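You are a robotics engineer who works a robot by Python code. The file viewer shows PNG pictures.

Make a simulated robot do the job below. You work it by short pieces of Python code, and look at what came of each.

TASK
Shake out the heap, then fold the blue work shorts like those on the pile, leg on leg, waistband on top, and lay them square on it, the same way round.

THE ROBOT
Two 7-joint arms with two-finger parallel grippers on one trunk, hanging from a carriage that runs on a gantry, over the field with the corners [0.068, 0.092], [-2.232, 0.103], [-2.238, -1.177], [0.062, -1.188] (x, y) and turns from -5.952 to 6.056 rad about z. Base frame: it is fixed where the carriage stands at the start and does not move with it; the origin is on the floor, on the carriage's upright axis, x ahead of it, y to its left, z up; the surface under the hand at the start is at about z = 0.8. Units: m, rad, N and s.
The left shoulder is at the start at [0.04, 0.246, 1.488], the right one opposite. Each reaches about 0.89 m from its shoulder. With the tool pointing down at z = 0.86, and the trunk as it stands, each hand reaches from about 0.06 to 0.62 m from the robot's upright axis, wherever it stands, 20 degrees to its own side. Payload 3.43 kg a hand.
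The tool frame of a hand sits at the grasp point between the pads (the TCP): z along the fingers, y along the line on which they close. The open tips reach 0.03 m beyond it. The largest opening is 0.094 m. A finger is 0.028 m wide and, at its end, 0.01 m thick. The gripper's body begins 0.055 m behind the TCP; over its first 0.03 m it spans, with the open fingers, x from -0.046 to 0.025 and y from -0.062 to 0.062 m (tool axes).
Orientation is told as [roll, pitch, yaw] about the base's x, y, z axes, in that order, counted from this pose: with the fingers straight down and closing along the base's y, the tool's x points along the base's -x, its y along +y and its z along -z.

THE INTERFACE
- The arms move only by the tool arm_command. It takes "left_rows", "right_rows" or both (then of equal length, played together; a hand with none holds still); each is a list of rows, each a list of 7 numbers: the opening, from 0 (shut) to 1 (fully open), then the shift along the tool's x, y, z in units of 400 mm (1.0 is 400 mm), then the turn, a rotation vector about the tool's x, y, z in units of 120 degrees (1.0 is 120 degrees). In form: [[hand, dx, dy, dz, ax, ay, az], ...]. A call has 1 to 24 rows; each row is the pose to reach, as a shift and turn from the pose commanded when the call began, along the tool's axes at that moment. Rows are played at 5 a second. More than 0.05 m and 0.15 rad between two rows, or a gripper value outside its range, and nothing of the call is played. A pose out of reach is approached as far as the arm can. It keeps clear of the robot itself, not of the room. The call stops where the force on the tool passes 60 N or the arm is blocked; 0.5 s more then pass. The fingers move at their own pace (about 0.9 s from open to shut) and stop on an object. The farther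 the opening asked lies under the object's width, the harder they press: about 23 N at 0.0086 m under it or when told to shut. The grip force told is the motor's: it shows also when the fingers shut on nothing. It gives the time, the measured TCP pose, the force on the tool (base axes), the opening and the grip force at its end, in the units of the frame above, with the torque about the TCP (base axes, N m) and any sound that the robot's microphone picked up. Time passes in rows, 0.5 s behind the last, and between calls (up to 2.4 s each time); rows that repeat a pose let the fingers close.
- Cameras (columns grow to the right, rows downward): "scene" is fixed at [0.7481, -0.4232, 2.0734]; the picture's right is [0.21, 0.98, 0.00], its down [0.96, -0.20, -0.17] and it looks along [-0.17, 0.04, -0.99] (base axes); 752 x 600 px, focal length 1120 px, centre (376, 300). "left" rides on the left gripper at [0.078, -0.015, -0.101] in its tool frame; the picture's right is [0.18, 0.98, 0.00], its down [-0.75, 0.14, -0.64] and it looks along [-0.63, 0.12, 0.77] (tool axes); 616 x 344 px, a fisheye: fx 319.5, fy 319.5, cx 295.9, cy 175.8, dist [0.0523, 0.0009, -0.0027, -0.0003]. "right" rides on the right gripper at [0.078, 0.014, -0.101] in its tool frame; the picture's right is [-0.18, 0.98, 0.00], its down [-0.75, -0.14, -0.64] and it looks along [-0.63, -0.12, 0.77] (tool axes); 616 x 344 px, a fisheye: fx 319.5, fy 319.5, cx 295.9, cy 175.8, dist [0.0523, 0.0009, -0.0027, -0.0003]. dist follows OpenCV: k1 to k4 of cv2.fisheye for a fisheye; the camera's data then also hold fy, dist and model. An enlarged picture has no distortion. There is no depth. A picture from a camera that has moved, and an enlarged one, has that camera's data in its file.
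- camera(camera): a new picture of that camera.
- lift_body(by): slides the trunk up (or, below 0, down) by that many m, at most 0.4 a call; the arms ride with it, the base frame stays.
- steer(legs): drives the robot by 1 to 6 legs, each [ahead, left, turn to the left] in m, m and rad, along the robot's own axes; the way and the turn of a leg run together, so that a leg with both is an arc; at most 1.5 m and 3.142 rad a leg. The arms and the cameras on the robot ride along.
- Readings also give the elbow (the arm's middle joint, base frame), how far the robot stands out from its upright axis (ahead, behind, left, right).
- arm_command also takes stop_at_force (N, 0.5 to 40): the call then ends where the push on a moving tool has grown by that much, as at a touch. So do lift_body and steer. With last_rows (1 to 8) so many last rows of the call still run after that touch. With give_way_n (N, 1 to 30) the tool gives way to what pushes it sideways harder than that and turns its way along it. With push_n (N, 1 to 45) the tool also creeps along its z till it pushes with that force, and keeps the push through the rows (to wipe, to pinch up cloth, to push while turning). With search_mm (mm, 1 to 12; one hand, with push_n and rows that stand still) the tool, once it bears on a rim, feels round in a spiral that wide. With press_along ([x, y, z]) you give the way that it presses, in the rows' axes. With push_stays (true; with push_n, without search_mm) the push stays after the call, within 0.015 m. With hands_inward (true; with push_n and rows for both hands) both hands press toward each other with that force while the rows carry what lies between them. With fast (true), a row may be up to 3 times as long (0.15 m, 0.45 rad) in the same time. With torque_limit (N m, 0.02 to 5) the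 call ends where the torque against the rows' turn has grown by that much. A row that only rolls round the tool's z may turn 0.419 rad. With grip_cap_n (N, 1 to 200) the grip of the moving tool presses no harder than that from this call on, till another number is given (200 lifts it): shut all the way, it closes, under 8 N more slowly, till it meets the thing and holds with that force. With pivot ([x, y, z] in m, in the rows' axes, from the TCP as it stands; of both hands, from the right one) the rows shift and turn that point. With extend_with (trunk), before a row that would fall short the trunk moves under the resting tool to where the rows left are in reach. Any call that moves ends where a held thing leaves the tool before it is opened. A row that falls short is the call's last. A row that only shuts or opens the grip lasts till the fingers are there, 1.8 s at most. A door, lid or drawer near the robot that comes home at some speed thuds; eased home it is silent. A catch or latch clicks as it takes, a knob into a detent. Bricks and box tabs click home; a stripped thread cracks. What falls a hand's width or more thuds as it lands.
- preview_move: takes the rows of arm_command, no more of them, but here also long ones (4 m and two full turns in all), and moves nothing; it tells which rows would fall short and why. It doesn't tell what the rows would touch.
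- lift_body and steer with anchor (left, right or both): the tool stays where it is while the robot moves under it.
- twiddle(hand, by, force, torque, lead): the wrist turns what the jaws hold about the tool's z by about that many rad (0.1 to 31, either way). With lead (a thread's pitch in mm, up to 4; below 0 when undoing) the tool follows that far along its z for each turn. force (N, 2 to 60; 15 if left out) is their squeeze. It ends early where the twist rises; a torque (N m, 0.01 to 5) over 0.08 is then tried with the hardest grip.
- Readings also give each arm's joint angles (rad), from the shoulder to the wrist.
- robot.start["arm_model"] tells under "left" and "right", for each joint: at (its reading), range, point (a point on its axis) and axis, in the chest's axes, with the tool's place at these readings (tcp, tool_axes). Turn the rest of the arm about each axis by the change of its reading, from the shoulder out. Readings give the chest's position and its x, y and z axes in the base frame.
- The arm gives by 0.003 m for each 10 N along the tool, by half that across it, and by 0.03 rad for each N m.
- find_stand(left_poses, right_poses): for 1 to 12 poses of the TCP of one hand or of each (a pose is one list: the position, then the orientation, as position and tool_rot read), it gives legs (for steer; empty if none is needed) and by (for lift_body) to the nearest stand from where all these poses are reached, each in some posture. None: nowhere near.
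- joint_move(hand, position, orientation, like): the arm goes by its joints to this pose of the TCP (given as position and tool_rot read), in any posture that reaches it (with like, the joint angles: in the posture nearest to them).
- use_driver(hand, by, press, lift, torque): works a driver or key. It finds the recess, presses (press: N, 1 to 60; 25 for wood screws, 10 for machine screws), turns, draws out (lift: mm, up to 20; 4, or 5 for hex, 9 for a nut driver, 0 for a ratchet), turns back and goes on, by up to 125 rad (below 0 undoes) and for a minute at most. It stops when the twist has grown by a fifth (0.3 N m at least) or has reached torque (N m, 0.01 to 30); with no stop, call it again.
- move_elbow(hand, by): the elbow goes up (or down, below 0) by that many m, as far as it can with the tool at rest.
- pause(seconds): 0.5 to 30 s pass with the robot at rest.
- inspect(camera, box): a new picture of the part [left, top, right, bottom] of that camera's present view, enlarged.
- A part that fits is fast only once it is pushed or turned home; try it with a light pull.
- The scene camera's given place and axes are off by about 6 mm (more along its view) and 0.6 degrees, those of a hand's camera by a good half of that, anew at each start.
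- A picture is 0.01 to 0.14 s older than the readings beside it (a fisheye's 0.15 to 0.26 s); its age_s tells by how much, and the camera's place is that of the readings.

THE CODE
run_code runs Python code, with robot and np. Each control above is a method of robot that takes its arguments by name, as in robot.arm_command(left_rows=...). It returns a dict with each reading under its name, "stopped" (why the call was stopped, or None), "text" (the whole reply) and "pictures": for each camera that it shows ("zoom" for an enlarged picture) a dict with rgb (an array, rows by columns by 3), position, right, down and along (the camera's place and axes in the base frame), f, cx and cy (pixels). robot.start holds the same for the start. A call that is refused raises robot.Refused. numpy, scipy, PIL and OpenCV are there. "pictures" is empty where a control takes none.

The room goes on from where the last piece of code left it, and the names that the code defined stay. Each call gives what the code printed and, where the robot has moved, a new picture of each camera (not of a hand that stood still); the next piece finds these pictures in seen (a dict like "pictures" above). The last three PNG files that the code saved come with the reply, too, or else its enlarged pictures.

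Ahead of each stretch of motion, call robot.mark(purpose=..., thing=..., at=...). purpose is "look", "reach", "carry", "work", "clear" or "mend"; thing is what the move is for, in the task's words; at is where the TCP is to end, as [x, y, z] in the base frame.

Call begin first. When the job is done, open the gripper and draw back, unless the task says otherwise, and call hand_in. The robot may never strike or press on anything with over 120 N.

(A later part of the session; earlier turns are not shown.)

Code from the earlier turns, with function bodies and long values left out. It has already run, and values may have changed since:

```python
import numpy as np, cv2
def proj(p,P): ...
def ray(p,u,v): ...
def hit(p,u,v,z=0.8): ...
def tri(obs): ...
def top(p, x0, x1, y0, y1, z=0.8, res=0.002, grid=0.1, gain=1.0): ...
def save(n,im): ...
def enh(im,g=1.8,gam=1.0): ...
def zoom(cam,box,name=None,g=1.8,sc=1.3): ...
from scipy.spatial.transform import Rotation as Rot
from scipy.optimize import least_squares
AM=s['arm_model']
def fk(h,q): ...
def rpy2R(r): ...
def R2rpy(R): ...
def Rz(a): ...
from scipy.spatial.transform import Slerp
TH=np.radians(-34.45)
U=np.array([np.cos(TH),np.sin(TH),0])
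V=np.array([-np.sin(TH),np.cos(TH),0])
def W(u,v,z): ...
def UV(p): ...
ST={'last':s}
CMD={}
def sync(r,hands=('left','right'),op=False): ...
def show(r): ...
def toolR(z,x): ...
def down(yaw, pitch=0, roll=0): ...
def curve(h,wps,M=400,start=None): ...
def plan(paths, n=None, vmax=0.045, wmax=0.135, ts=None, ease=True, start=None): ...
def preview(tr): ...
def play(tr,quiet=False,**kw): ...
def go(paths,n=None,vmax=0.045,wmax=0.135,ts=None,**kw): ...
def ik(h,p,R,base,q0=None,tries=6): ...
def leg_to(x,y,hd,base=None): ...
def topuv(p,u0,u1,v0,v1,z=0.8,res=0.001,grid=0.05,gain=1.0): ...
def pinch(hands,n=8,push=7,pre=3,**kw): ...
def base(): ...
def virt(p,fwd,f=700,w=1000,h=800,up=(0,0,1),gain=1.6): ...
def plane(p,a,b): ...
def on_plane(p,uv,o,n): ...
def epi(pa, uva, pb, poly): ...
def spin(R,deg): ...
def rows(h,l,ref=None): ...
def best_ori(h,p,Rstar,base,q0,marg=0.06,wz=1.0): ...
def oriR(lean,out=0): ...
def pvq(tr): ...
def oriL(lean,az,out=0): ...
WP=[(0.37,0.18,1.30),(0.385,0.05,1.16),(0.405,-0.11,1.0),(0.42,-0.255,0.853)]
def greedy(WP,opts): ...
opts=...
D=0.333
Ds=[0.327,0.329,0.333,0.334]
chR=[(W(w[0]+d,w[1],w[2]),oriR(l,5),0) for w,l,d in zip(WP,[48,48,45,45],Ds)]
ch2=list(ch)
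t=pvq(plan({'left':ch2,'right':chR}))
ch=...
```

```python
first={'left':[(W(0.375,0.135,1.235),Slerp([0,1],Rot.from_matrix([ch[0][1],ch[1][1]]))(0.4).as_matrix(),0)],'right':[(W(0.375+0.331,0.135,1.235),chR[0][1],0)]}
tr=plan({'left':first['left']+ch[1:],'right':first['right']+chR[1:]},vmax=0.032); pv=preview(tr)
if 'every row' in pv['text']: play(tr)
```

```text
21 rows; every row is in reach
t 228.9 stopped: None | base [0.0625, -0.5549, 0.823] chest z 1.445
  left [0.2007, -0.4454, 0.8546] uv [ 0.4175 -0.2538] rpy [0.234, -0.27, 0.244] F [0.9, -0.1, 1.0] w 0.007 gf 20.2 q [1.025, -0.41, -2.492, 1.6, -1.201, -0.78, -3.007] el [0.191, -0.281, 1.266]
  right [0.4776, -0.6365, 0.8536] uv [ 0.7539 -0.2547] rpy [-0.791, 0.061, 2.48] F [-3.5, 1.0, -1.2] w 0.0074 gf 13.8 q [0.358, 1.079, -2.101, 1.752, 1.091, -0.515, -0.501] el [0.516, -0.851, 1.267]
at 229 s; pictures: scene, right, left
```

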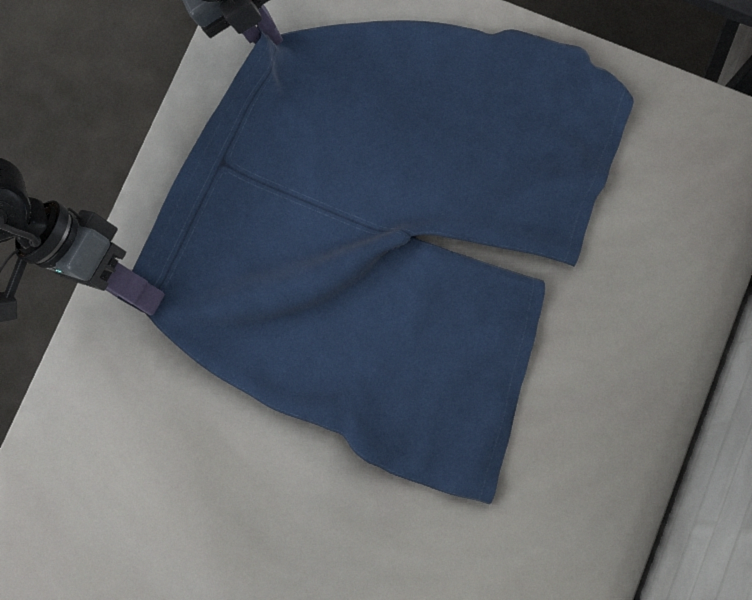

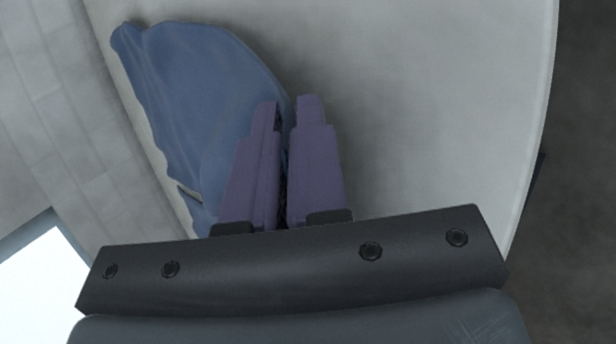

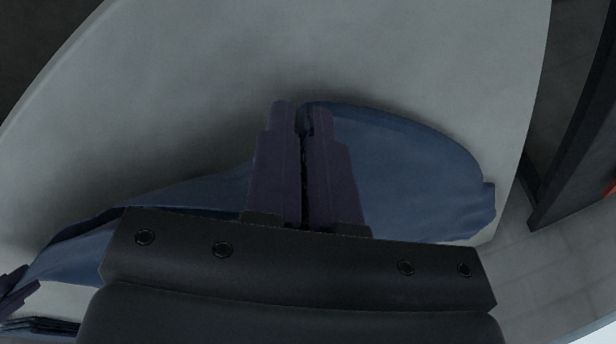

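```python
Sz=zoom('scene',[90,0,680,520])
save('a.png',topuv(Sz,0.2,0.95,-0.38,0.36,z=0.806,res=0.0008,gain=1.9))
zoom('scene',[470,10,660,200],'b.png',2.3,1.3); zoom('scene',[300,380,520,520],'c.png',2.3,1.3);
```

```text
at 229 s; pictures: a.png, b.png, c.png
```

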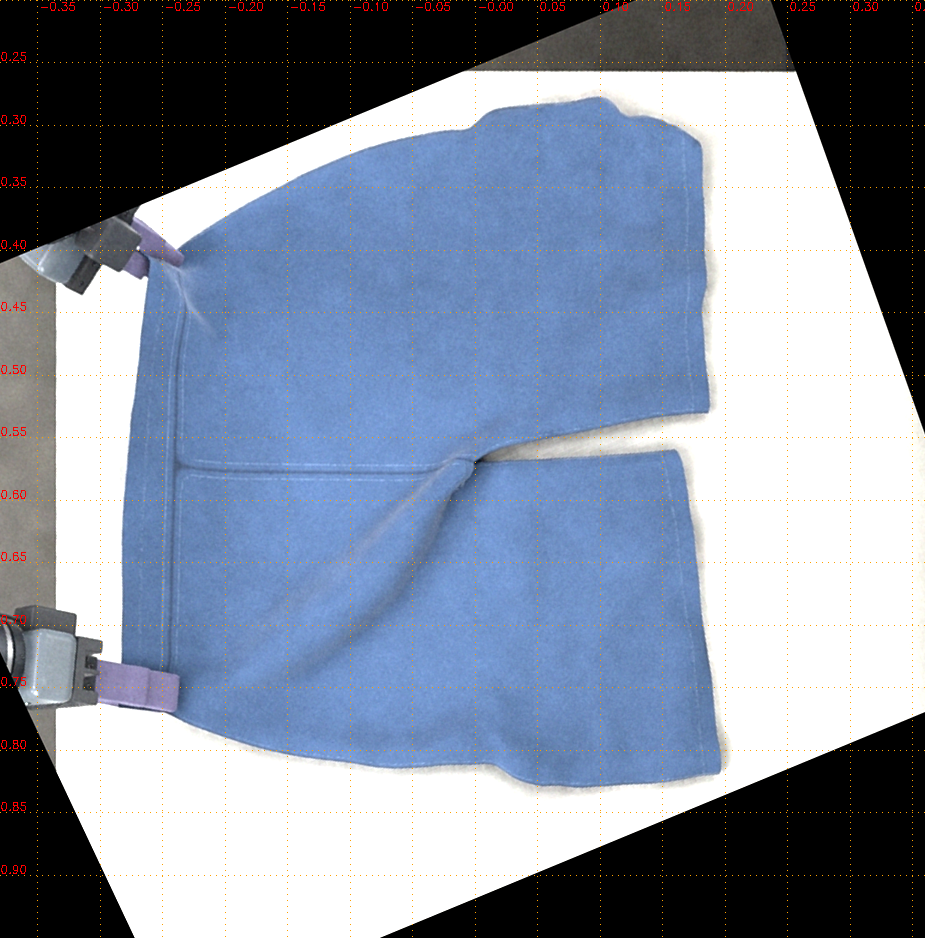

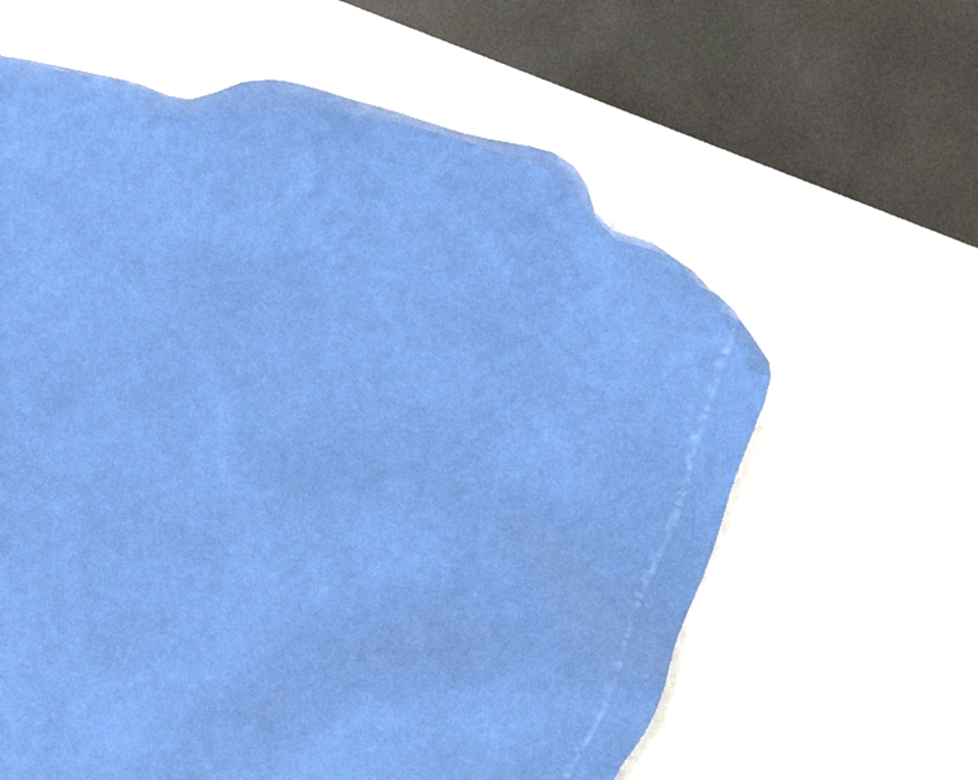

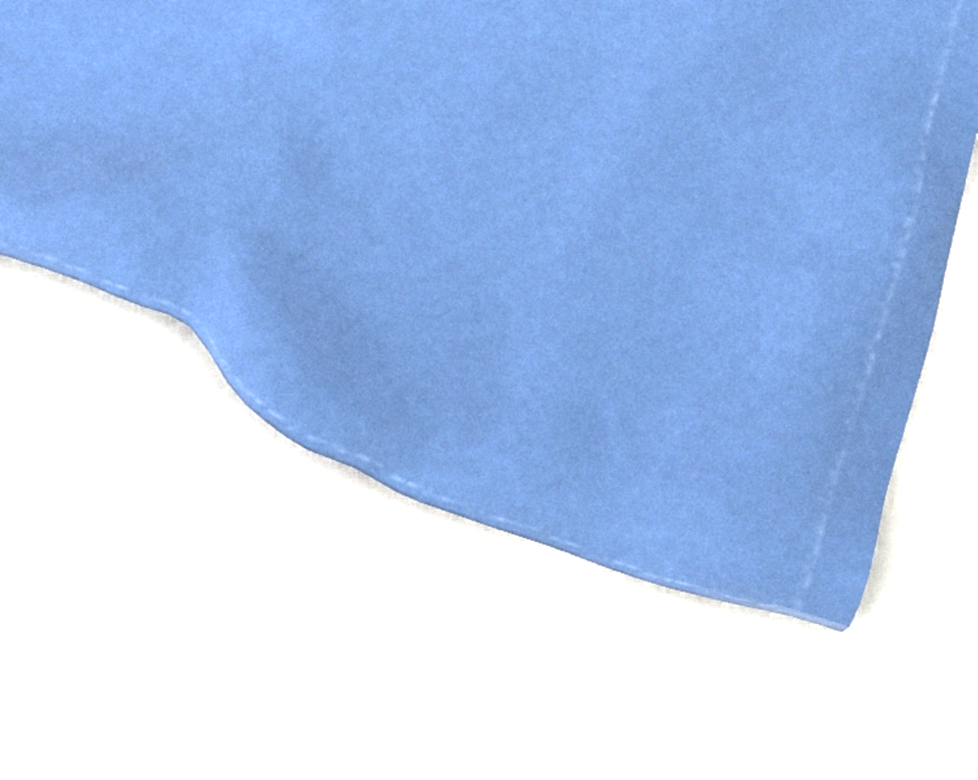

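```python
pL,RLn,_=CMD['left']; pR,RRn,_=CMD['right']
robot.mark(purpose='clear',thing='waistband of the shorts',at=list(map(float,pR-0.08*RRn[:,2])))
dL=W(-0.002,-0.003,-0.012); dR=W(0.0,-0.003,-0.006)
tr={'left':[(pL+dL*0.5,RLn,0),(pL+dL,RLn,0.1),(pL+dL,RLn,0.3),(pL+dL,RLn,0.3)],'right':[(pR+dR*0.5,RRn,0),(pR+dR,RRn,0.1),(pR+dR,RRn,0.3),(pR+dR,RRn,0.3)]}
st={h:l[-1] for h,l in tr.items()}
t2=plan({'left':[(pL+W(0.0,-0.012,0.05),RLn,0.3),(pL+W(0.01,0.02,0.13),oriL(20,-60,-5),0.3)],'right':[(pR-0.055*RRn[:,2],RRn,0.3),(pR+W(0.01,-0.02,0.13),oriR(30,0),0.3)]},vmax=0.03,start=st)
for h in tr: tr[h]+=t2[h]
pv=preview(tr)
if 'every row' in pv['text']: play(tr)
Sz=zoom('scene',[90,0,680,520])
save('a.png',topuv(Sz,0.2,0.95,-0.38,0.36,z=0.806,res=0.0008,gain=1.9))
```

```text
11 rows; left hand would fall short: row 1, 2, 3, 4 (row 1: joint 2, 7 at its end (1 is at the shoulder); short by 0.006 m and 0.0 rad; another posture of the arm reaches the last pose; with extend_with the robot looks for a place from which the rows are in reach)
at 229 s; pictures: scene, a.png
```

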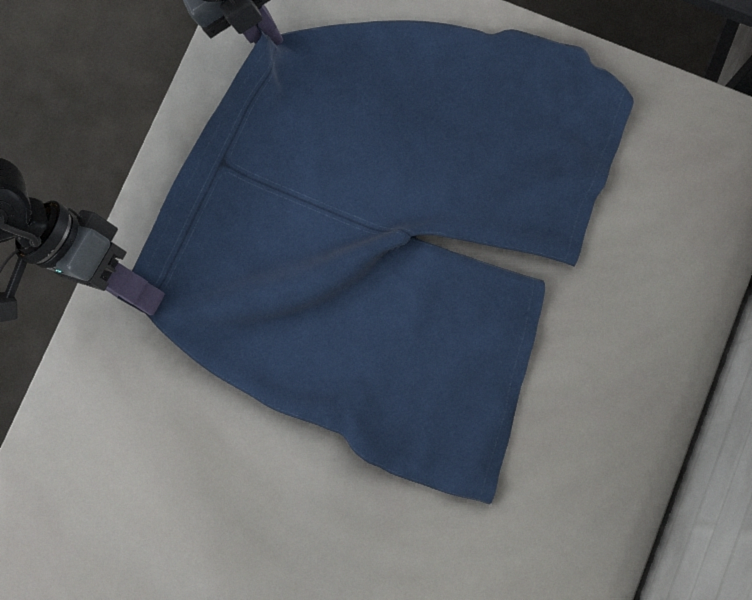

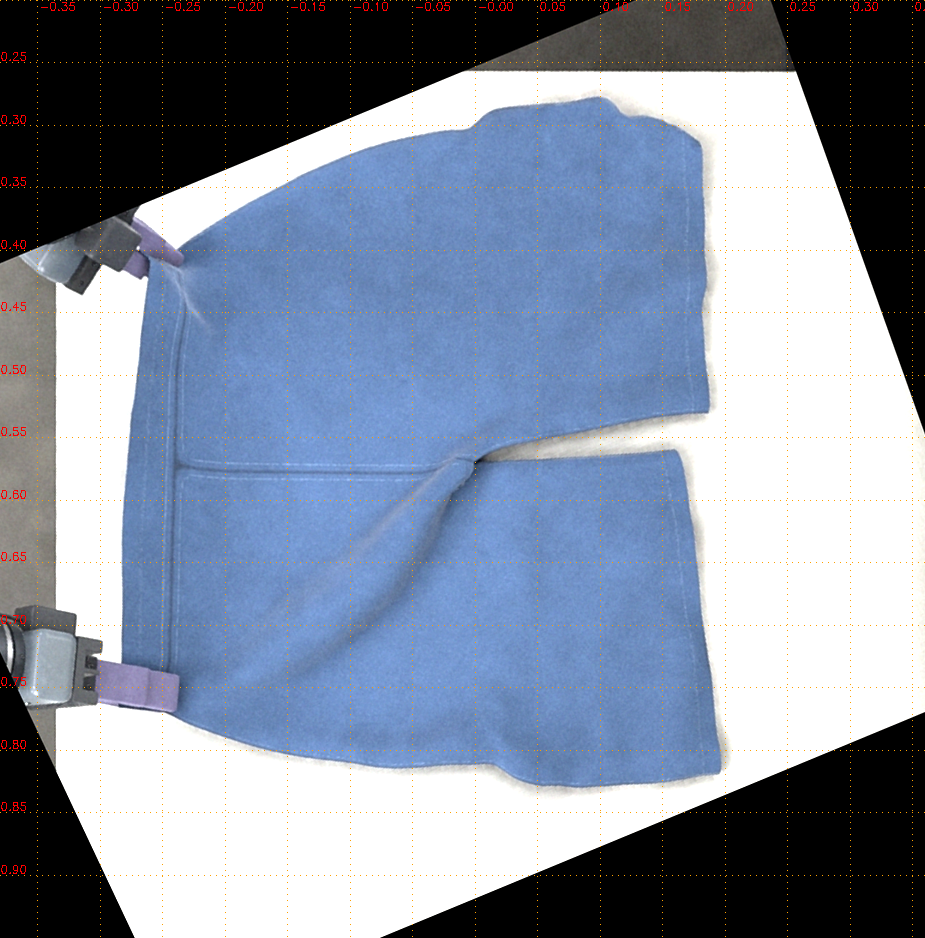

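```python
Ra_=oriL(19,-54,0); Rb_=oriL(18,-58,0)
tr={'left':[(pL+dL*0.5,Ra_,0),(pL+dL,Rb_,0.1),(pL+dL,Rb_,0.3),(pL+dL,Rb_,0.3)],'right':[(pR+dR*0.5,RRn,0),(pR+dR,RRn,0.1),(pR+dR,RRn,0.3),(pR+dR,RRn,0.3)]}
st={h:l[-1] for h,l in tr.items()}
t2=plan({'left':[(pL+W(0.0,-0.012,0.05),Rb_,0.3),(pL+W(0.01,0.02,0.13),oriL(18,-66,-5),0.3)],'right':[(pR-0.055*RRn[:,2],RRn,0.3),(pR+W(0.01,-0.02,0.13),oriR(30,0),0.3)]},vmax=0.03,start=st)
for h in tr: tr[h]+=t2[h]
pv=preview(tr)
if 'every row' in pv['text']: play(tr)
Sz=zoom('scene',[90,0,680,520])
save('a.png',topuv(Sz,0.2,0.95,-0.38,0.36,z=0.806,res=0.0008,gain=1.9))
```

```text
11 rows; every row is in reach
t 231.9 stopped: None | base [0.0625, -0.5549, 0.823] chest z 1.4446
  left [0.2212, -0.4352, 0.9837] uv [ 0.4286 -0.2337] rpy [0.054, -0.326, 0.525] F [0.9, 1.3, -1.2] w 0.028 gf 0.0 q [1.339, -0.353, -2.229, 2.016, -1.382, -0.689, -2.52] el [0.2169, -0.236, 1.355]
  right [0.4754, -0.6594, 0.9842] uv [ 0.765  -0.2748] rpy [-0.522, -0.002, 2.545] F [-2.0, 0.7, -1.0] w 0.0285 gf 0.0 q [0.525, 1.639, -1.969, 2.325, 0.456, -0.548, -0.44] el [0.517, -0.93, 1.434]
at 232 s; pictures: scene, right, left, a.png
```

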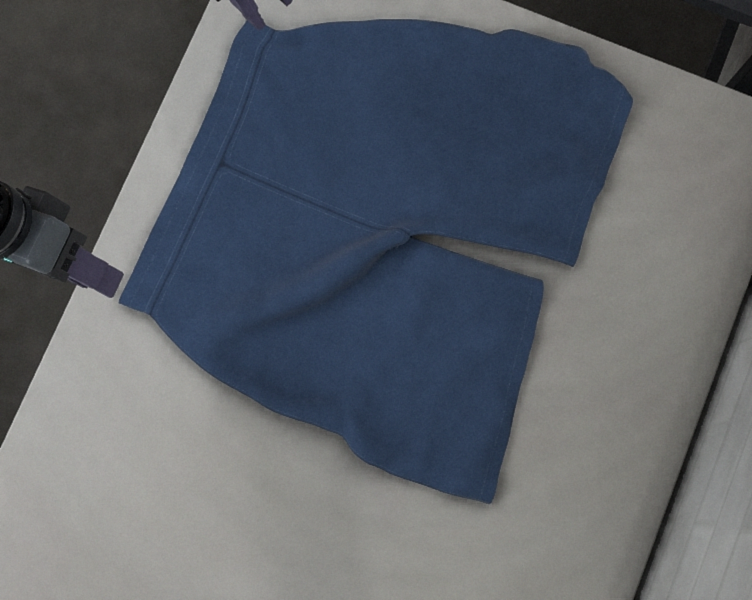

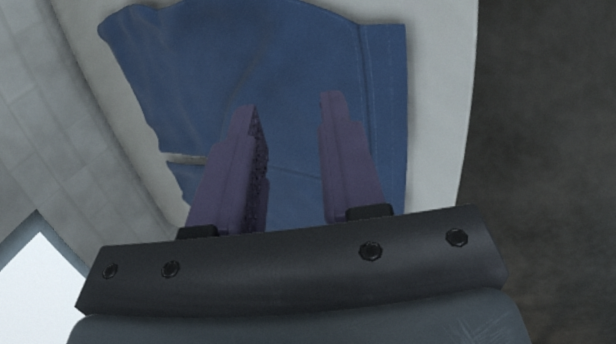

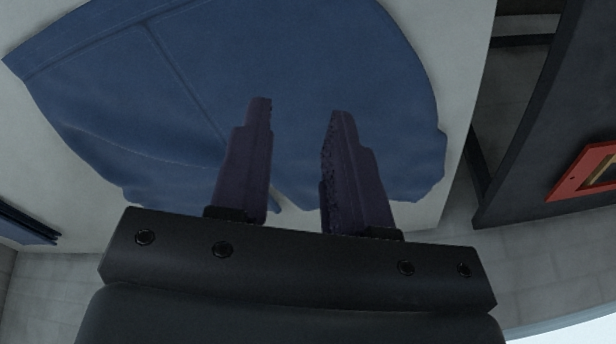

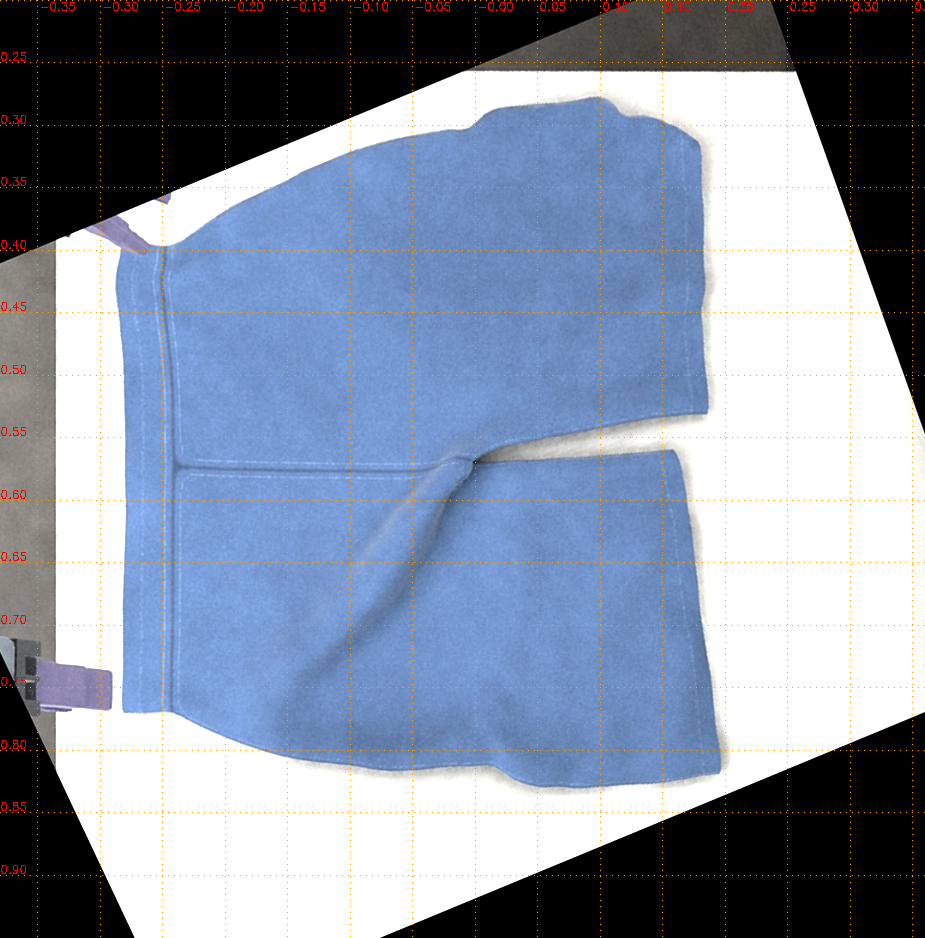

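```python
YU=np.degrees(TH); YV=YU+90
CZ=1.255
Sb_=(0.062,-0.45,np.radians(-17),CZ); Sa_=(Sb_[0]-0.2*U[0],Sb_[1]-0.2*U[1],Sb_[2],CZ); print(Sa_)
def ikc(h,p,R,b,q0):
    e,q=ik(h,p,R,b,q0,tries=1); pts=fk(h,q)[2]; return e,q,UV(Rz(b[2])@pts[3]+[b[0],b[1],b[3]])
for yaw in [YV,YV-180]:
  for q0 in [[0.3,0.9,-0.9,2.0,0,-1,0],[0.5,1.3,-1.5,2.0,-0.5,-0.5,1.5]]:
    q=np.array(q0)
    for P,b in [(W(0.31,0.15,0.83),Sa_),(W(0.37,0.15,1.06),Sa_),(W(0.86,0.15,0.85),Sb_)]:
        e,q,el=ikc('left',P,down(yaw),b,q); print('L',round(yaw),e,q,el)
for yaw in [YV,YV-180]:
    q=np.array([0.45,1.288,-0.984,2.112,-1.248,-0.48,2.222 if yaw<0 else 0.5])
    for P,b in [(W(0.40,-0.255,0.83),Sa_),(W(0.40,-0.255,0.99),Sa_),(W(0.76,-0.255,0.85),Sb_)]:
        e,q,el=ikc('right',P,down(yaw),b,q); print('R',round(yaw),e,q,el)
def rel(P,R,b_from,b_to):
    Rd=Rz(b_to[2]-b_from[2]); p=Rd@(np.array(P)-[b_from[0],b_from[1],b_from[3]])+[b_to[0],b_to[1],b_to[3]]; return p,Rd@R
for yaw in [YV,YV-180]:
    p,R=rel(W(0.31,0.15,0.98),down(yaw),Sa_,base()); print(p,R2rpy(R))
    preview(plan({'left':[(p,R,0.6)]}))
```

```text
(np.float64(-0.10292403148844326), np.float64(-0.3368626328855096), np.float64(-0.29670597283903605), 1.255)
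L 56 0.0 [-0.18  0.29  0.13  2.04  0.79 -2.01  0.45] [ 0.0136 -0.0013  0.9312]
L 56 0.0971 [ 0.07  0.03  0.37  2.38  0.   -2.01  0.9 ] [ 0.1139 -0.053   0.9196]
L 56 0.0 [ 0.85  0.06  0.04  0.77  0.07 -1.62  1.13] [0.5256 0.0137 1.0553]
L 56 0.0352 [-0.14  1.03 -0.01  1.93 -1.47 -0.51  3.  ] [-0.0108  0.1897  1.0776]
L 56 0.0879 [ 2.33  1.2  -2.34  1.8  -1.47  0.46  3.  ] [0.0915 0.2401 1.3381]
L 56 0.0134 [ 1.37  0.1  -1.99  0.15 -1.23  0.39  3.  ] [0.5838 0.0151 1.1747]
L -124 0.0 [ 0.55  1.29 -0.91  1.98 -1.34 -0.36  0.25] [0.0487 0.2382 1.1647]
L -124 0.0 [ 2.34  1.18 -2.27  2.08 -1.47  0.25  0.51] [0.0958 0.2378 1.3457]
L -124 0.0 [ 1.48  0.12 -2.57  0.44 -0.88  0.8   0.37] [0.5821 0.0339 1.1981]
L -124 0.0 [ 0.92  1.33 -1.36  1.99 -1.23 -0.3   0.28] [0.0612 0.2453 1.1932]
L -124 0.0 [ 2.34  1.18 -2.27  2.08 -1.47  0.25  0.51] [0.0958 0.2378 1.3457]
L -124 0.0 [ 1.48  0.12 -2.57  0.44 -0.88  0.8   0.37] [0.5821 0.0339 1.1981]
R 56 0.0 [ 1.21  0.22 -1.73  1.9  -1.47 -0.41  2.  ] [ 0.5302 -0.5066  1.1313]
R 56 0.0 [ 1.67  0.21 -1.65  2.16 -1.47  0.05  2.26] [ 0.5506 -0.4963  1.286 ]
R 56 0.0 [ 1.51  0.27 -1.93  1.59 -1.19 -0.07  1.62] [ 0.754  -0.5183  1.2237]
R -124 0.0 [-0.11 -0.03 -0.62  2.02 -0.23 -1.96  2.71] [ 0.1979 -0.5355  0.9162]
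R -124 0.0658 [-0.04  0.04 -0.72  2.37 -0.   -2.01  2.6 ] [ 0.225  -0.5493  0.915 ]
R -124 0.0 [ 0.22 -0.1  -0.4   1.71 -0.02 -1.96  2.31] [ 0.5006 -0.4847  0.9335]
[ 0.00173743 -0.03161497  1.1696    ] [0.         0.         2.08923637]
13 rows; every row is in reach
[ 0.00173743 -0.03161497  1.1696    ] [ 0.          0.         -1.05235628]
14 rows; left hand would fall short: row 5, 6, 7, 8, 9, 10, 11, 12, 13, 14 (row 5: joint 2, 3, 7 at its end (1 is at the shoulder); short by 0.04 m and 0.122 rad; another posture of the arm reaches the last pose; with extend_with the robot looks for a place from which the rows are in reach)
at 232 s; pictures: scene
```

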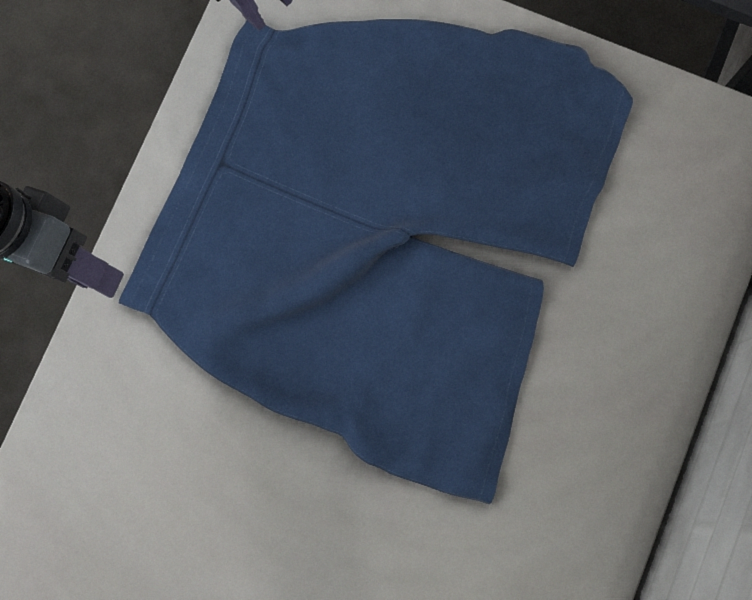

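```python
def foldpath(u0,u1,v0,v1,h,n=6,z0=0.832,z1=0.852,lean1=0,yaw=YV):
    out=[]
    for k in range(1,n+1):
        a=np.pi*k/n; f=(1-np.cos(a))/2
        R=Rot.from_rotvec(-V*np.radians(lean1)*f).as_matrix()@down(yaw)
        out.append((W(u0+(u1-u0)*f,v0+(v1-v0)*f,z0+(z1-z0)*f+h*np.sin(a)),R,0))
    return out
def mapped(wps,S): return [rel(p,R,S,base())+(o,) for p,R,o in wps]
print(UV(foldpath(0,1,0,0,0,lean1=10)[-1][1][:,2]))
for S in [(0.06,-0.45,np.radians(-17),1.30),(0.05,-0.44,np.radians(-17),1.27)]:
    L=[(W(0.31,0.15,0.95),down(YV),0.6),(W(0.31,0.15,0.83),down(YV),0.6)]+foldpath(0.31,0.86,0.15,0.15,0.2,lean1=8)
    Rr=[(W(0.40,-0.255,0.92),down(YV),0.6),(W(0.40,-0.255,0.83),down(YV),0.6)]+foldpath(0.40,0.76,-0.255,-0.255,0.13)
    print(pvq(plan({'left':mapped(L,S)})))
    print(pvq(plan({'right':mapped(Rr,S)})))
    print(pvq(plan({'left':mapped(L,S),'right':mapped(Rr,S)})))
```

```text
[ 0.1736  0.     -0.9848]
left hand would fall short: row 2, 3, 4, 5, 6, 7, 8, 9, 10, 11, 12, 13, 14, 15, 16, 17, 18 (row 2: the arm would meet the robot's body; short by 0.032 m and 0.052 rad; another posture of the arm reaches the last pose; with extend_with the robot looks for a place from which the rows are in reach)
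right hand would fall short: row 3, 4, 5, 6, 7, 8, 9, 10, 11, 12, 13, 14, 15, 16, 17, 18, 19, 20, 21, 22, 23, 24 (row 3: joint 3, 4 at its end (1 is at the shoulder); short by 0.046 m and 0.052 rad; another posture of the arm reaches the last pose; with extend_with the robot looks for a place from which the rows are in reach)
left hand would fall short: row 2, 3, 4, 5, 6, 7, 8, 9, 10, 11, 12, 13, 14, 15, 16, 17, 18 (row 2: the arm would meet the robot's body; short by 0.032 m and 0.052 rad; another posture of the arm reaches the last pose; with extend_with the robot looks for a place from which the rows are in reach)
right hand would fall short: row 3, 4, 5, 6, 7, 8, 9, 10, 11, 12, 13, 14, 15, 16, 17, 18, 19, 20, 21, 22, 23, 24 (row 3: joint 3, 4 at its end (1 is at the shoulder); short by 0.065 m and 0.07 rad; another posture of the arm reaches the last pose; with extend_with the robot looks for a place from which the rows are in reach)
left hand would fall short: row 2, 3, 4, 5, 6, 7, 8, 9, 10, 11, 12, 13, 14, 15, 16, 17, 18, 19 (row 2: the arm would meet the robot's body; short by 0.043 m and 0.07 rad; another posture of the arm reaches the last pose; with extend_with the robot looks for a place from which the rows are in reach)
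right hand would fall short: row 2, 3, 4, 5, 6, 7, 8, 9, 10, 11, 12, 13, 14, 15, 16, 17, 18, 19, 20, 21, 22, 23, 24 (row 2: joint 4 at its end (1 is at the shoulder); short by 0.019 m and 0.017 rad; another posture of the arm reaches the last pose; with extend_with the robot looks for a place from which the rows are in reach)
left hand would fall short: row 2, 3, 4, 5, 6, 7, 8, 9, 10, 11, 12, 13, 14, 15, 16, 17, 18, 19 (row 2: the arm would meet the robot's body; short by 0.043 m and 0.07 rad; another posture of the arm reaches the last pose; with extend_with the robot looks for a place from which the rows are in reach)
right hand would fall short: row 2, 3, 4, 5, 6, 7, 8, 9, 10, 11, 12, 13, 14, 15, 16, 17, 18, 19, 20, 21, 22, 23, 24 (row 2: joint 4 at its end (1 is at the shoulder); short by 0.005 m and 0.0 rad; another posture of the arm reaches the last pose; with extend_with the robot looks for a place from which the rows are in reach)
at 232 s; pictures: scene
```

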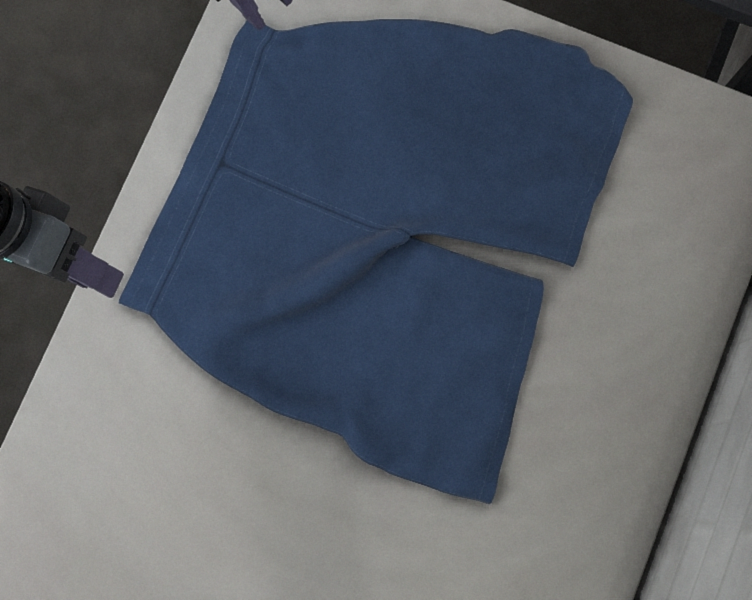

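```python
def ikm(h,p,R,b,q0,wm=0.02):
    x,y,hd,cz=b; Rb=Rz(hd); pc=Rb.T@(np.array(p)-[x,y,cz]); Rc=Rb.T@R
    lo,hi=np.array(AM[h]['range']).T; q0=np.clip(np.array(q0,float),lo+1e-2,hi-1e-2)
    def f(q):
        a,bb,_=fk(h,q); m=np.minimum(q-lo,hi-q)
        return np.r_[(a-pc)*30,Rot.from_matrix(bb.T@Rc).as_rotvec()*6,wm*3*np.maximum(0,0.4-m),0.01*(q-q0)]
    o=least_squares(f,q0,bounds=(lo,hi),max_nfev=80); q=o.x; a,bb,pts=fk(h,q)
    e=np.linalg.norm(a-pc)+0.1*Rot.from_matrix(bb.T@Rc).magnitude()
    return q,round(e,4),round(np.minimum(q-lo,hi-q).min(),2),UV(Rb@pts[3]+[x,y,cz]).round(2),pts[5].round(2)
def track(h,wps,b,q0):
    q=q0
    for p,R,*_ in wps:
        q,e,m,el,wr=ikm(h,p,R,b,q); print('  ',h[0],UV(p).round(2),'err',e,'marg',m,q.round(2),'el',el,'wrist(chest)',wr)
for S in [(0.06,-0.45,np.radians(-17),1.29),(0.06,-0.50,np.radians(-25),1.29)]:
    print(S)
    L=[(W(0.31,0.15,0.93),down(YV-180),0.6),(W(0.31,0.15,0.83),down(YV-180),0.6)]+foldpath(0.31,0.86,0.15,0.15,0.2,lean1=8,yaw=YV-180)
    track('left',L,S,[0.55,1.29,-0.91,1.98,-1.34,-0.36,0.25])
    Rr=[(W(0.40,-0.255,0.90),down(YV),0.6),(W(0.40,-0.255,0.83),down(YV),0.6)]+foldpath(0.40,0.76,-0.255,-0.255,0.13)
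    track('right',Rr,S,[1.21,0.5,-1.73,1.9,-1.3,-0.41,2.0])
```

```text
(0.06, -0.45, np.float64(-0.29670597283903605), 1.29)
   l [0.31 0.15 0.93] err 0.0 marg 0.08 [ 0.68  2.03 -1.44  2.44 -0.83 -0.24  0.03] el [0.1  0.19 1.39] wrist(chest) [ 0.15  0.46 -0.17]
   l [0.31 0.15 0.83] err 0.0 marg 0.29 [ 0.6   1.78 -1.62  2.22 -0.6  -0.38 -0.07] el [0.14 0.23 1.32] wrist(chest) [ 0.15  0.46 -0.27]
   l [0.35 0.15 0.93] err 0.0 marg 0.1 [ 0.8   1.93 -1.4   2.41 -0.99 -0.23  0.13] el [0.11 0.2  1.36] wrist(chest) [ 0.19  0.45 -0.17]
   l [0.45 0.15 1.01] err 0.0 marg 0.13 [ 0.1   1.91 -0.38  2.39 -1.11  0.03  0.44] el [0.19 0.22 1.4 ] wrist(chest) [ 0.28  0.42 -0.09]
   l [0.58 0.15 1.04] err 0.0 marg 0.12 [ 2.13  1.22 -2.18  2.06 -1.35  0.09  0.5 ] el [0.3  0.24 1.35] wrist(chest) [ 0.4   0.38 -0.06]
   l [0.72 0.15 1.02] err 0.0 marg 0.34 [ 1.97  0.83 -2.2   1.62 -1.13  0.2   0.47] el [0.42 0.2  1.37] wrist(chest) [ 0.53  0.35 -0.08]
   l [0.82 0.15 0.95] err 0.0 marg 0.4 [ 1.71  0.53 -2.17  1.11 -1.01  0.29  0.35] el [0.52 0.14 1.31] wrist(chest) [ 0.62  0.32 -0.15]
   l [0.86 0.15 0.85] err 0.0 marg 0.39 [ 1.42  0.28 -2.18  0.58 -0.91  0.41  0.22] el [0.56 0.07 1.22] wrist(chest) [ 0.65  0.31 -0.25]
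   r [ 0.4  -0.26  0.9 ] err 0.0 marg 0.04 [ 1.49 -0.37 -2.    2.17 -1.28 -0.29  2.82] el [ 0.66 -0.33  1.25] wrist(chest) [ 0.12  0.05 -0.2 ]
   r [ 0.4  -0.26  0.83] err 0.0 marg 0.08 [ 1.28 -0.32 -2.14  2.01 -1.25 -0.45  2.64] el [ 0.66 -0.34  1.18] wrist(chest) [ 0.12  0.05 -0.27]
   r [ 0.42 -0.26  0.9 ] err 0.0 marg 0.1 [ 1.53 -0.31 -2.01  2.17 -1.23 -0.27  2.74] el [ 0.68 -0.34  1.26] wrist(chest) [ 0.14  0.04 -0.2 ]
   r [ 0.49 -0.26  0.95] err 0.0 marg 0.27 [ 1.76 -0.13 -1.96  2.25 -1.13 -0.1   2.62] el [ 0.71 -0.39  1.34] wrist(chest) [ 0.2   0.02 -0.15]
   r [ 0.58 -0.26  0.97] err 0.0 marg 0.34 [ 1.86  0.07 -2.    2.17 -1.07  0.02  2.35] el [ 0.73 -0.46  1.37] wrist(chest) [ 0.29 -0.   -0.13]
   r [ 0.67 -0.26  0.96] err 0.0 marg 0.44 [ 1.86  0.17 -2.1   1.98 -1.02  0.08  2.06] el [ 0.74 -0.49  1.37] wrist(chest) [ 0.37 -0.03 -0.14]
   r [ 0.74 -0.26  0.92] err 0.0 marg 0.4 [ 1.76  0.19 -2.17  1.75 -0.99  0.09  1.83] el [ 0.75 -0.5   1.34] wrist(chest) [ 0.44 -0.05 -0.18]
   r [ 0.76 -0.26  0.85] err 0.0 marg 0.39 [ 1.59  0.18 -2.17  1.56 -0.97  0.03  1.68] el [ 0.75 -0.49  1.28] wrist(chest) [ 0.46 -0.06 -0.25]
(0.06, -0.5, np.float64(-0.4363323129985824), 1.29)
   l [0.31 0.15 0.93] err 0.0 marg 0.17 [ 0.6   2.27 -1.7   2.35 -0.51 -0.11 -0.2 ] el [0.17 0.13 1.45] wrist(chest) [ 0.06  0.52 -0.17]
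   l [0.31 0.15 0.83] err 0.0 marg 0.37 [ 0.6   1.95 -1.89  2.14 -0.31 -0.24 -0.21] el [0.22 0.18 1.37] wrist(chest) [ 0.06  0.52 -0.27]
   l [0.35 0.15 0.93] err 0.0 marg 0.16 [ 0.67  2.21 -1.61  2.35 -0.64 -0.12 -0.1 ] el [0.17 0.14 1.43] wrist(chest) [ 0.1   0.52 -0.17]
   l [0.45 0.15 1.01] err 0.0 marg 0.14 [ 0.81  2.12 -1.18  2.37 -1.07  0.05  0.18] el [0.18 0.15 1.4 ] wrist(chest) [ 0.19  0.5  -0.09]
   l [0.58 0.15 1.04] err 0.0 marg 0.35 [ 0.06  1.98 -0.31  2.16 -1.08  0.18  0.4 ] el [0.3  0.19 1.42] wrist(chest) [ 0.32  0.48 -0.06]
   l [0.72 0.15 1.02] err 0.0 marg 0.38 [-0.71  2.19  0.28  1.8  -0.87  0.28  0.5 ] el [0.44 0.16 1.42] wrist(chest) [ 0.45  0.46 -0.08]
   l [0.82 0.15 0.95] err 0.0 marg 0.03 [-1.13  2.43  0.42  1.41 -0.64  0.39  0.57] el [0.54 0.12 1.38] wrist(chest) [ 0.55  0.44 -0.15]
   l [0.86 0.15 0.85] err 0.0717 marg 0.0 [-1.15  2.57  0.12  1.47 -0.18  0.25  0.81] el [0.57 0.1  1.38] wrist(chest) [ 0.52  0.44 -0.21]
   r [ 0.4  -0.26  0.9 ] err 0.0126 marg 0.0 [ 1.24 -0.4  -1.89  1.99 -1.47 -0.35  2.58] el [ 0.66 -0.41  1.18] wrist(chest) [ 0.1  0.1 -0.2]
   r [ 0.4  -0.26  0.83] err 0.0016 marg 0.0 [ 1.04 -0.4  -2.02  1.8  -1.47 -0.52  2.45] el [ 0.64 -0.42  1.13] wrist(chest) [ 0.09  0.11 -0.27]
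   r [ 0.42 -0.26  0.9 ] err 0.0036 marg 0.0 [ 1.28 -0.4  -1.89  1.97 -1.47 -0.32  2.56] el [ 0.67 -0.41  1.2 ] wrist(chest) [ 0.11  0.1  -0.2 ]
   r [ 0.49 -0.26  0.95] err 0.0 marg 0.06 [ 1.72 -0.35 -1.89  2.06 -1.18 -0.04  2.53] el [ 0.69 -0.42  1.33] wrist(chest) [ 0.18  0.1  -0.15]
   r [ 0.58 -0.26  0.97] err 0.0 marg 0.23 [ 1.82 -0.17 -1.92  1.99 -1.11  0.08  2.3 ] el [ 0.71 -0.48  1.36] wrist(chest) [ 0.26  0.08 -0.13]
   r [ 0.67 -0.26  0.96] err 0.0 marg 0.32 [ 1.8  -0.08 -2.    1.8  -1.09  0.13  2.02] el [ 0.73 -0.51  1.35] wrist(chest) [ 0.35  0.07 -0.14]
   r [ 0.74 -0.26  0.92] err 0.0 marg 0.34 [ 1.68 -0.06 -2.05  1.56 -1.08  0.12  1.79] el [ 0.74 -0.51  1.31] wrist(chest) [ 0.42  0.06 -0.18]
   r [ 0.76 -0.26  0.85] err 0.0 marg 0.32 [ 1.5  -0.08 -2.06  1.35 -1.08  0.03  1.61] el [ 0.73 -0.51  1.25] wrist(chest) [ 0.44  0.05 -0.25]
at 232 s; pictures: none, as the robot has not moved
```

```python
CZ=1.28
Sb_=(0.06,-0.45,np.radians(-17),CZ); Sa_=(Sb_[0]-0.21*U[0],Sb_[1]-0.21*U[1],Sb_[2],CZ)
dz=base()[3]-CZ
p,R=rel(W(0.31,0.14,0.95),down(YV-180),Sa_,base()); print(p,R2rpy(R))
q=ikm('left',p,R,base(),[0.55,1.29,-0.91,1.98,-1.34,-0.36,0.25]); print(q)
robot.mark(purpose='reach',thing='near hem of the shorts',at=list(map(float,p)))
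r=robot.joint_move(hand='left',position=list(map(float,p)),orientation=list(map(float,R2rpy(R))),like=list(map(float,q[0]))); sync(r); show(r)
RS=down(YV+90)
PS=W(0.765,0.125,0.87+dz)
tr=plan({'right':[(W(0.77,-0.08,1.02),down(YV+90,0,-12),0.5),(PS,RS,0.6)]}); preview(tr)
```

```text
[ 0.01625051 -0.0335457   1.1146    ] [ 0.          0.         -1.05235628]
(array([ 1.7903774 ,  1.35287756, -2.04167381,  2.15128199, -1.32945763,
       -0.09968468,  0.47065879]), np.float64(0.0), np.float64(0.14), array([-0.18, -0.2 ,  1.45]), array([ 0.35,  0.39, -0.14]))
t 236.0 stopped: None | base [0.0625, -0.5549, 0.823] chest z 1.4474
  left [0.016, -0.0338, 1.1146] uv [ 0.0323 -0.0188] rpy [0.004, -0.002, -1.051] F [3.3, 0.8, -1.8] w 0.028 gf 0.0 q [1.787, 1.356, -2.049, 2.152, -1.319, -0.106, 0.468] el [-0.258, -0.063, 1.455]
  right [0.475, -0.659, 0.9838] uv [ 0.7645 -0.2747] rpy [-0.522, -0.002, 2.545] F [-2.1, 1.3, -0.6] w 0.0285 gf 0.2 q [0.525, 1.628, -1.972, 2.314, 0.463, -0.548, -0.442] el [0.518, -0.929, 1.433]
11 rows; every row is in reach
at 236 s; pictures: scene, left
```

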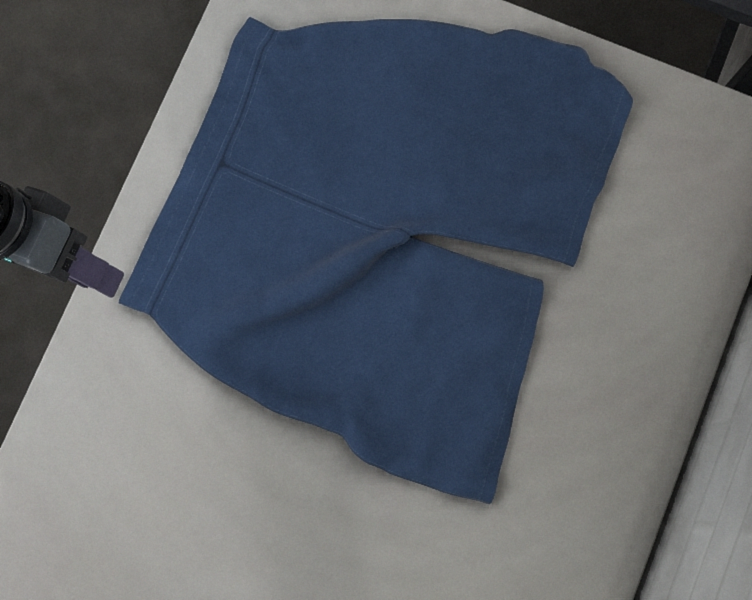

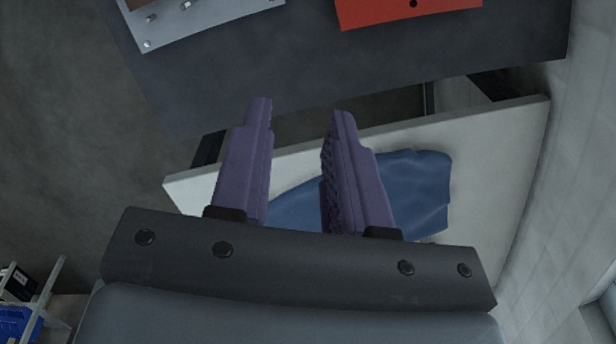

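```python
robot.mark(purpose='reach',thing='far leg of the shorts',at=list(map(float,W(0.765,0.125,0.833))))
pl=CMD['left'][0]
tr=plan({'right':[(W(0.77,-0.08,1.02),down(YV+90,0,-12),0.5),(PS,RS,0.6)],'left':[(pl+[0,0,0.03],None,0.5),(pl+[0,0,0.05],None,0.65)]})
play(tr,quiet=True)
r=robot.lift_body(by=float(CZ-base()[3])); sync(r); show(r)
```

```text
t 241.7 stopped: None | base [0.0625, -0.5549, 0.823] chest z 1.2807
  left [0.0166, -0.0334, 1.0] uv [ 0.0326 -0.0182] rpy [0.002, 0.002, -1.052] F [2.9, 1.1, -0.5] w 0.061 gf 0.0 q [1.965, 1.37, -2.058, 2.203, -1.445, 0.002, 0.51] el [-0.264, -0.068, 1.303]
  right [0.7027, -0.3302, 0.8712] uv [0.7663 0.1252] rpy [-0.005, -0.002, 2.539] F [-0.9, -0.2, -0.2] w 0.0555 gf 0.0 q [1.325, 0.562, -1.578, 0.951, -1.332, -0.089, 0.234] el [0.586, -0.582, 1.207]
at 242 s; pictures: scene, right, left
```

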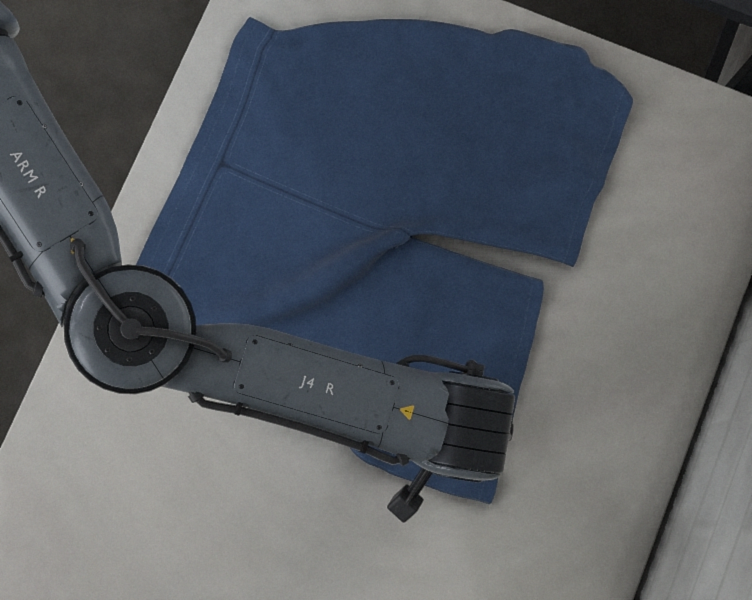

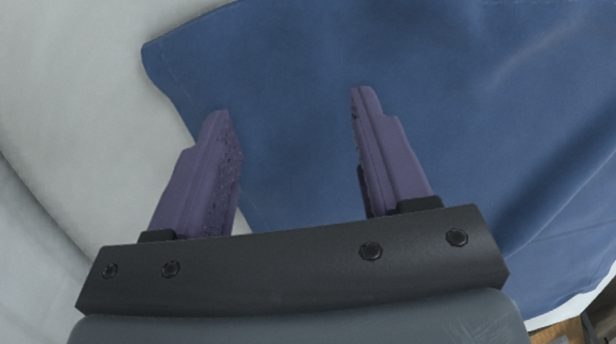

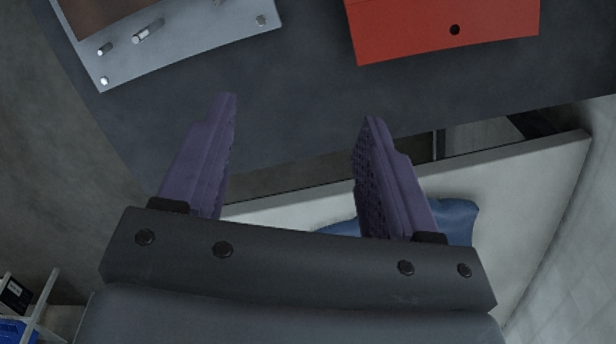

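```python
robot.mark(purpose='work',thing='smooth the far leg of the shorts',at=list(map(float,W(0.818,0.121,0.833))))
go({'right':[(W(0.765,0.125,0.847),RS,0.6)]},n=2,quiet=True)
r=go({'right':[(W(0.765,0.125,0.822),RS,0.6)]},n=5,stop_at_force=5)
zc=r['right_position'][2]
CMD['right']=(W(0.765,0.125,zc),RS,0.6) if False else CMD['right']
p=CMD['right'][0]; R=CMD['right'][1]
r=go({'right':[(p+W(0.052,-0.003,0),Rz(np.radians(-9))@R,0.6)]},n=8,push_n=4)
```

```text
NOTE stopped in row 4 (right hand): the force on the tool changed by as much as was asked; the commanded pose now lies on the row's line, as far along as the tool got ['right'] ["right joints allow a turn about the tool's z of: [3.142, -3.665]"]
t 244.0 stopped: stopped in row 4 (right hand): the force on the tool changed by as much as was asked; the commanded pose now lies on the row's line, as far along as the tool got | base [0.0625, -0.5549, 0.823] chest z 1.2806
  left [0.0167, -0.0336, 0.9994] uv [ 0.0328 -0.0183] rpy [0.0, 0.002, -1.052] F [4.0, 0.0, -1.2] w 0.061 gf 0.1 q [1.963, 1.37, -2.058, 2.203, -1.443, 0.0, 0.51] el [-0.264, -0.068, 1.303]
  right [0.7017, -0.3291, 0.8342] uv [0.7648 0.1256] rpy [0.002, 0.002, 2.539] F [-2.4, 0.6, 0.9] w 0.0554 gf 0.2 q [1.274, 0.506, -1.6, 0.846, -1.271, -0.08, 0.185] el [0.576, -0.568, 1.189]
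t 245.9 stopped: None | base [0.0625, -0.5549, 0.823] chest z 1.2807
  left [0.0167, -0.0333, 0.9995] uv [ 0.0326 -0.018 ] rpy [0.002, 0.002, -1.052] F [1.0, -0.6, 0.0] w 0.061 gf 0.2 q [1.963, 1.37, -2.058, 2.203, -1.443, 0.0, 0.51] el [-0.264, -0.068, 1.303]
  right [0.7419, -0.3605, 0.834] uv [0.8157 0.1224] rpy [0.0, -0.003, 2.381] F [-3.3, 4.0, 4.0] w 0.0555 gf 0.0 q [1.267, 0.536, -1.581, 0.73, -1.265, -0.047, 0.201] el [0.579, -0.5781, 1.188]
at 246 s; pictures: scene, right
```

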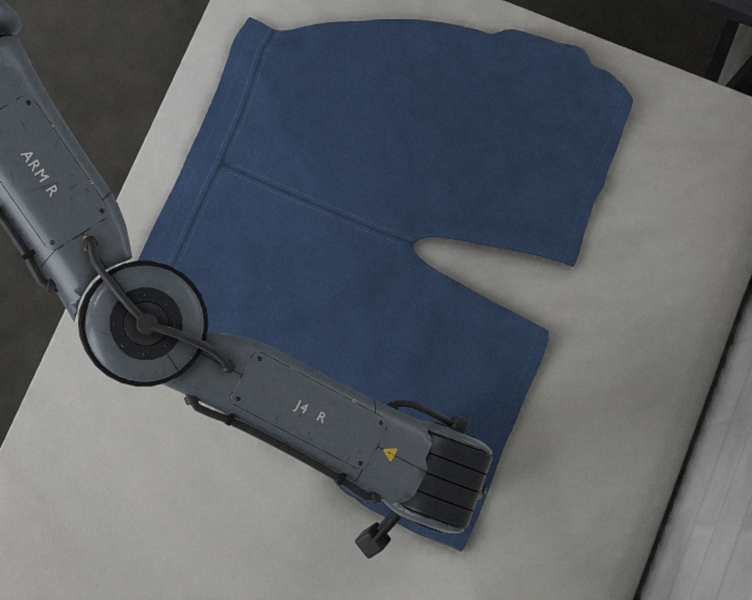

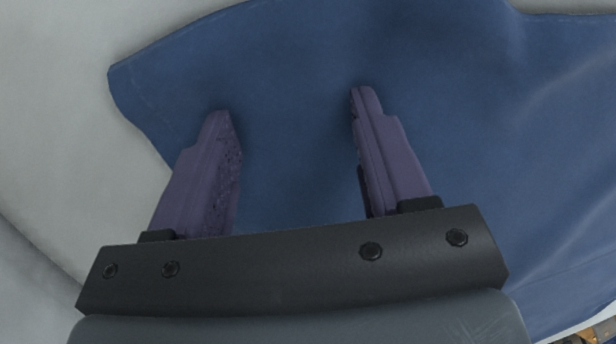

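```python
p,R=rel(W(0.41,-0.255,0.93),down(YV),Sa_,base()); print(UV(p),R2rpy(R))
robot.mark(purpose='reach',thing='near waistband corner and near hem of the shorts',at=list(map(float,W(0.41,-0.255,0.93))))
pr=CMD['right'][0]
tr=plan({'right':[(pr+W(-0.01,-0.01,0.05),None,0.6),(W(0.68,0.02,0.94),down(128),0.62),(p,R,0.65)]}); pv=preview(tr)
if 'every row' in pv['text']:
    play(tr)
    L=leg_to(Sa_[0],Sa_[1],Sa_[2]); print(L)
    # swept path of both TCPs and elbows
    b0=ST['last']['robot x, y, heading']
    for f in [0.25,0.5,0.75,1]:
        th=L[2]*f; d=Rz(b0[2]+th/2)@np.array([L[0],L[1],0])*f*np.sin(th/2)/(th/2); b1=(b0[0]+d[0],b0[1]+d[1],b0[2]+th,CZ)
        print(np.round(b1,3),[UV(rel(ST['last'][k],np.eye(3),base(),b1)[0]).round(2) for k in ['left_position','left_elbow','right_position','right_elbow']])
```

```text
[ 0.4314 -0.1002  0.9307] [0.         0.         2.08923637]
14 rows; every row is in reach
t 249.2 stopped: None | base [0.0625, -0.5549, 0.823] chest z 1.2811
  left [0.0166, -0.0336, 0.9994] uv [ 0.0327 -0.0183] rpy [0.0, 0.002, -1.052] F [2.5, 0.0, -0.7] w 0.061 gf 0.1 q [1.937, 1.374, -2.03, 2.203, -1.449, -0.003, 0.51] el [-0.264, -0.068, 1.302]
  right [0.2986, -0.3277, 0.9267] uv [ 0.4316 -0.1013] rpy [0.002, 0.009, 2.089] F [-0.9, 1.9, -0.9] w 0.0614 gf 0.0 q [1.658, 0.166, -1.955, 2.03, -1.208, -0.075, 2.138] el [0.523, -0.464, 1.299]
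[-0.11747697354107364, 0.2758766589765027, -1.119705972839036]
[-0.004 -0.52   0.543  1.28 ] [array([0.08, 0.05, 1.  ]), array([-0.17, -0.07,  1.3 ]), array([ 0.44, -0.14,  0.93]), array([ 0.7, -0.2,  1.3])]
[-0.057 -0.468  0.263  1.28 ] [array([0.15, 0.1 , 1.  ]), array([-0.13,  0.05,  1.3 ]), array([ 0.44, -0.18,  0.93]), array([ 0.67, -0.31,  1.3 ])]
[-0.095 -0.404 -0.017  1.28 ] [array([0.23, 0.13, 1.  ]), array([-0.05,  0.16,  1.3 ]), array([ 0.43, -0.22,  0.93]), array([ 0.62, -0.41,  1.3 ])]
[-0.113 -0.331 -0.297  1.28 ] [array([0.31, 0.14, 1.  ]), array([0.05, 0.25, 1.3 ]), array([ 0.41, -0.26,  0.93]), array([ 0.54, -0.48,  1.3 ])]
at 249 s; pictures: scene, right
```

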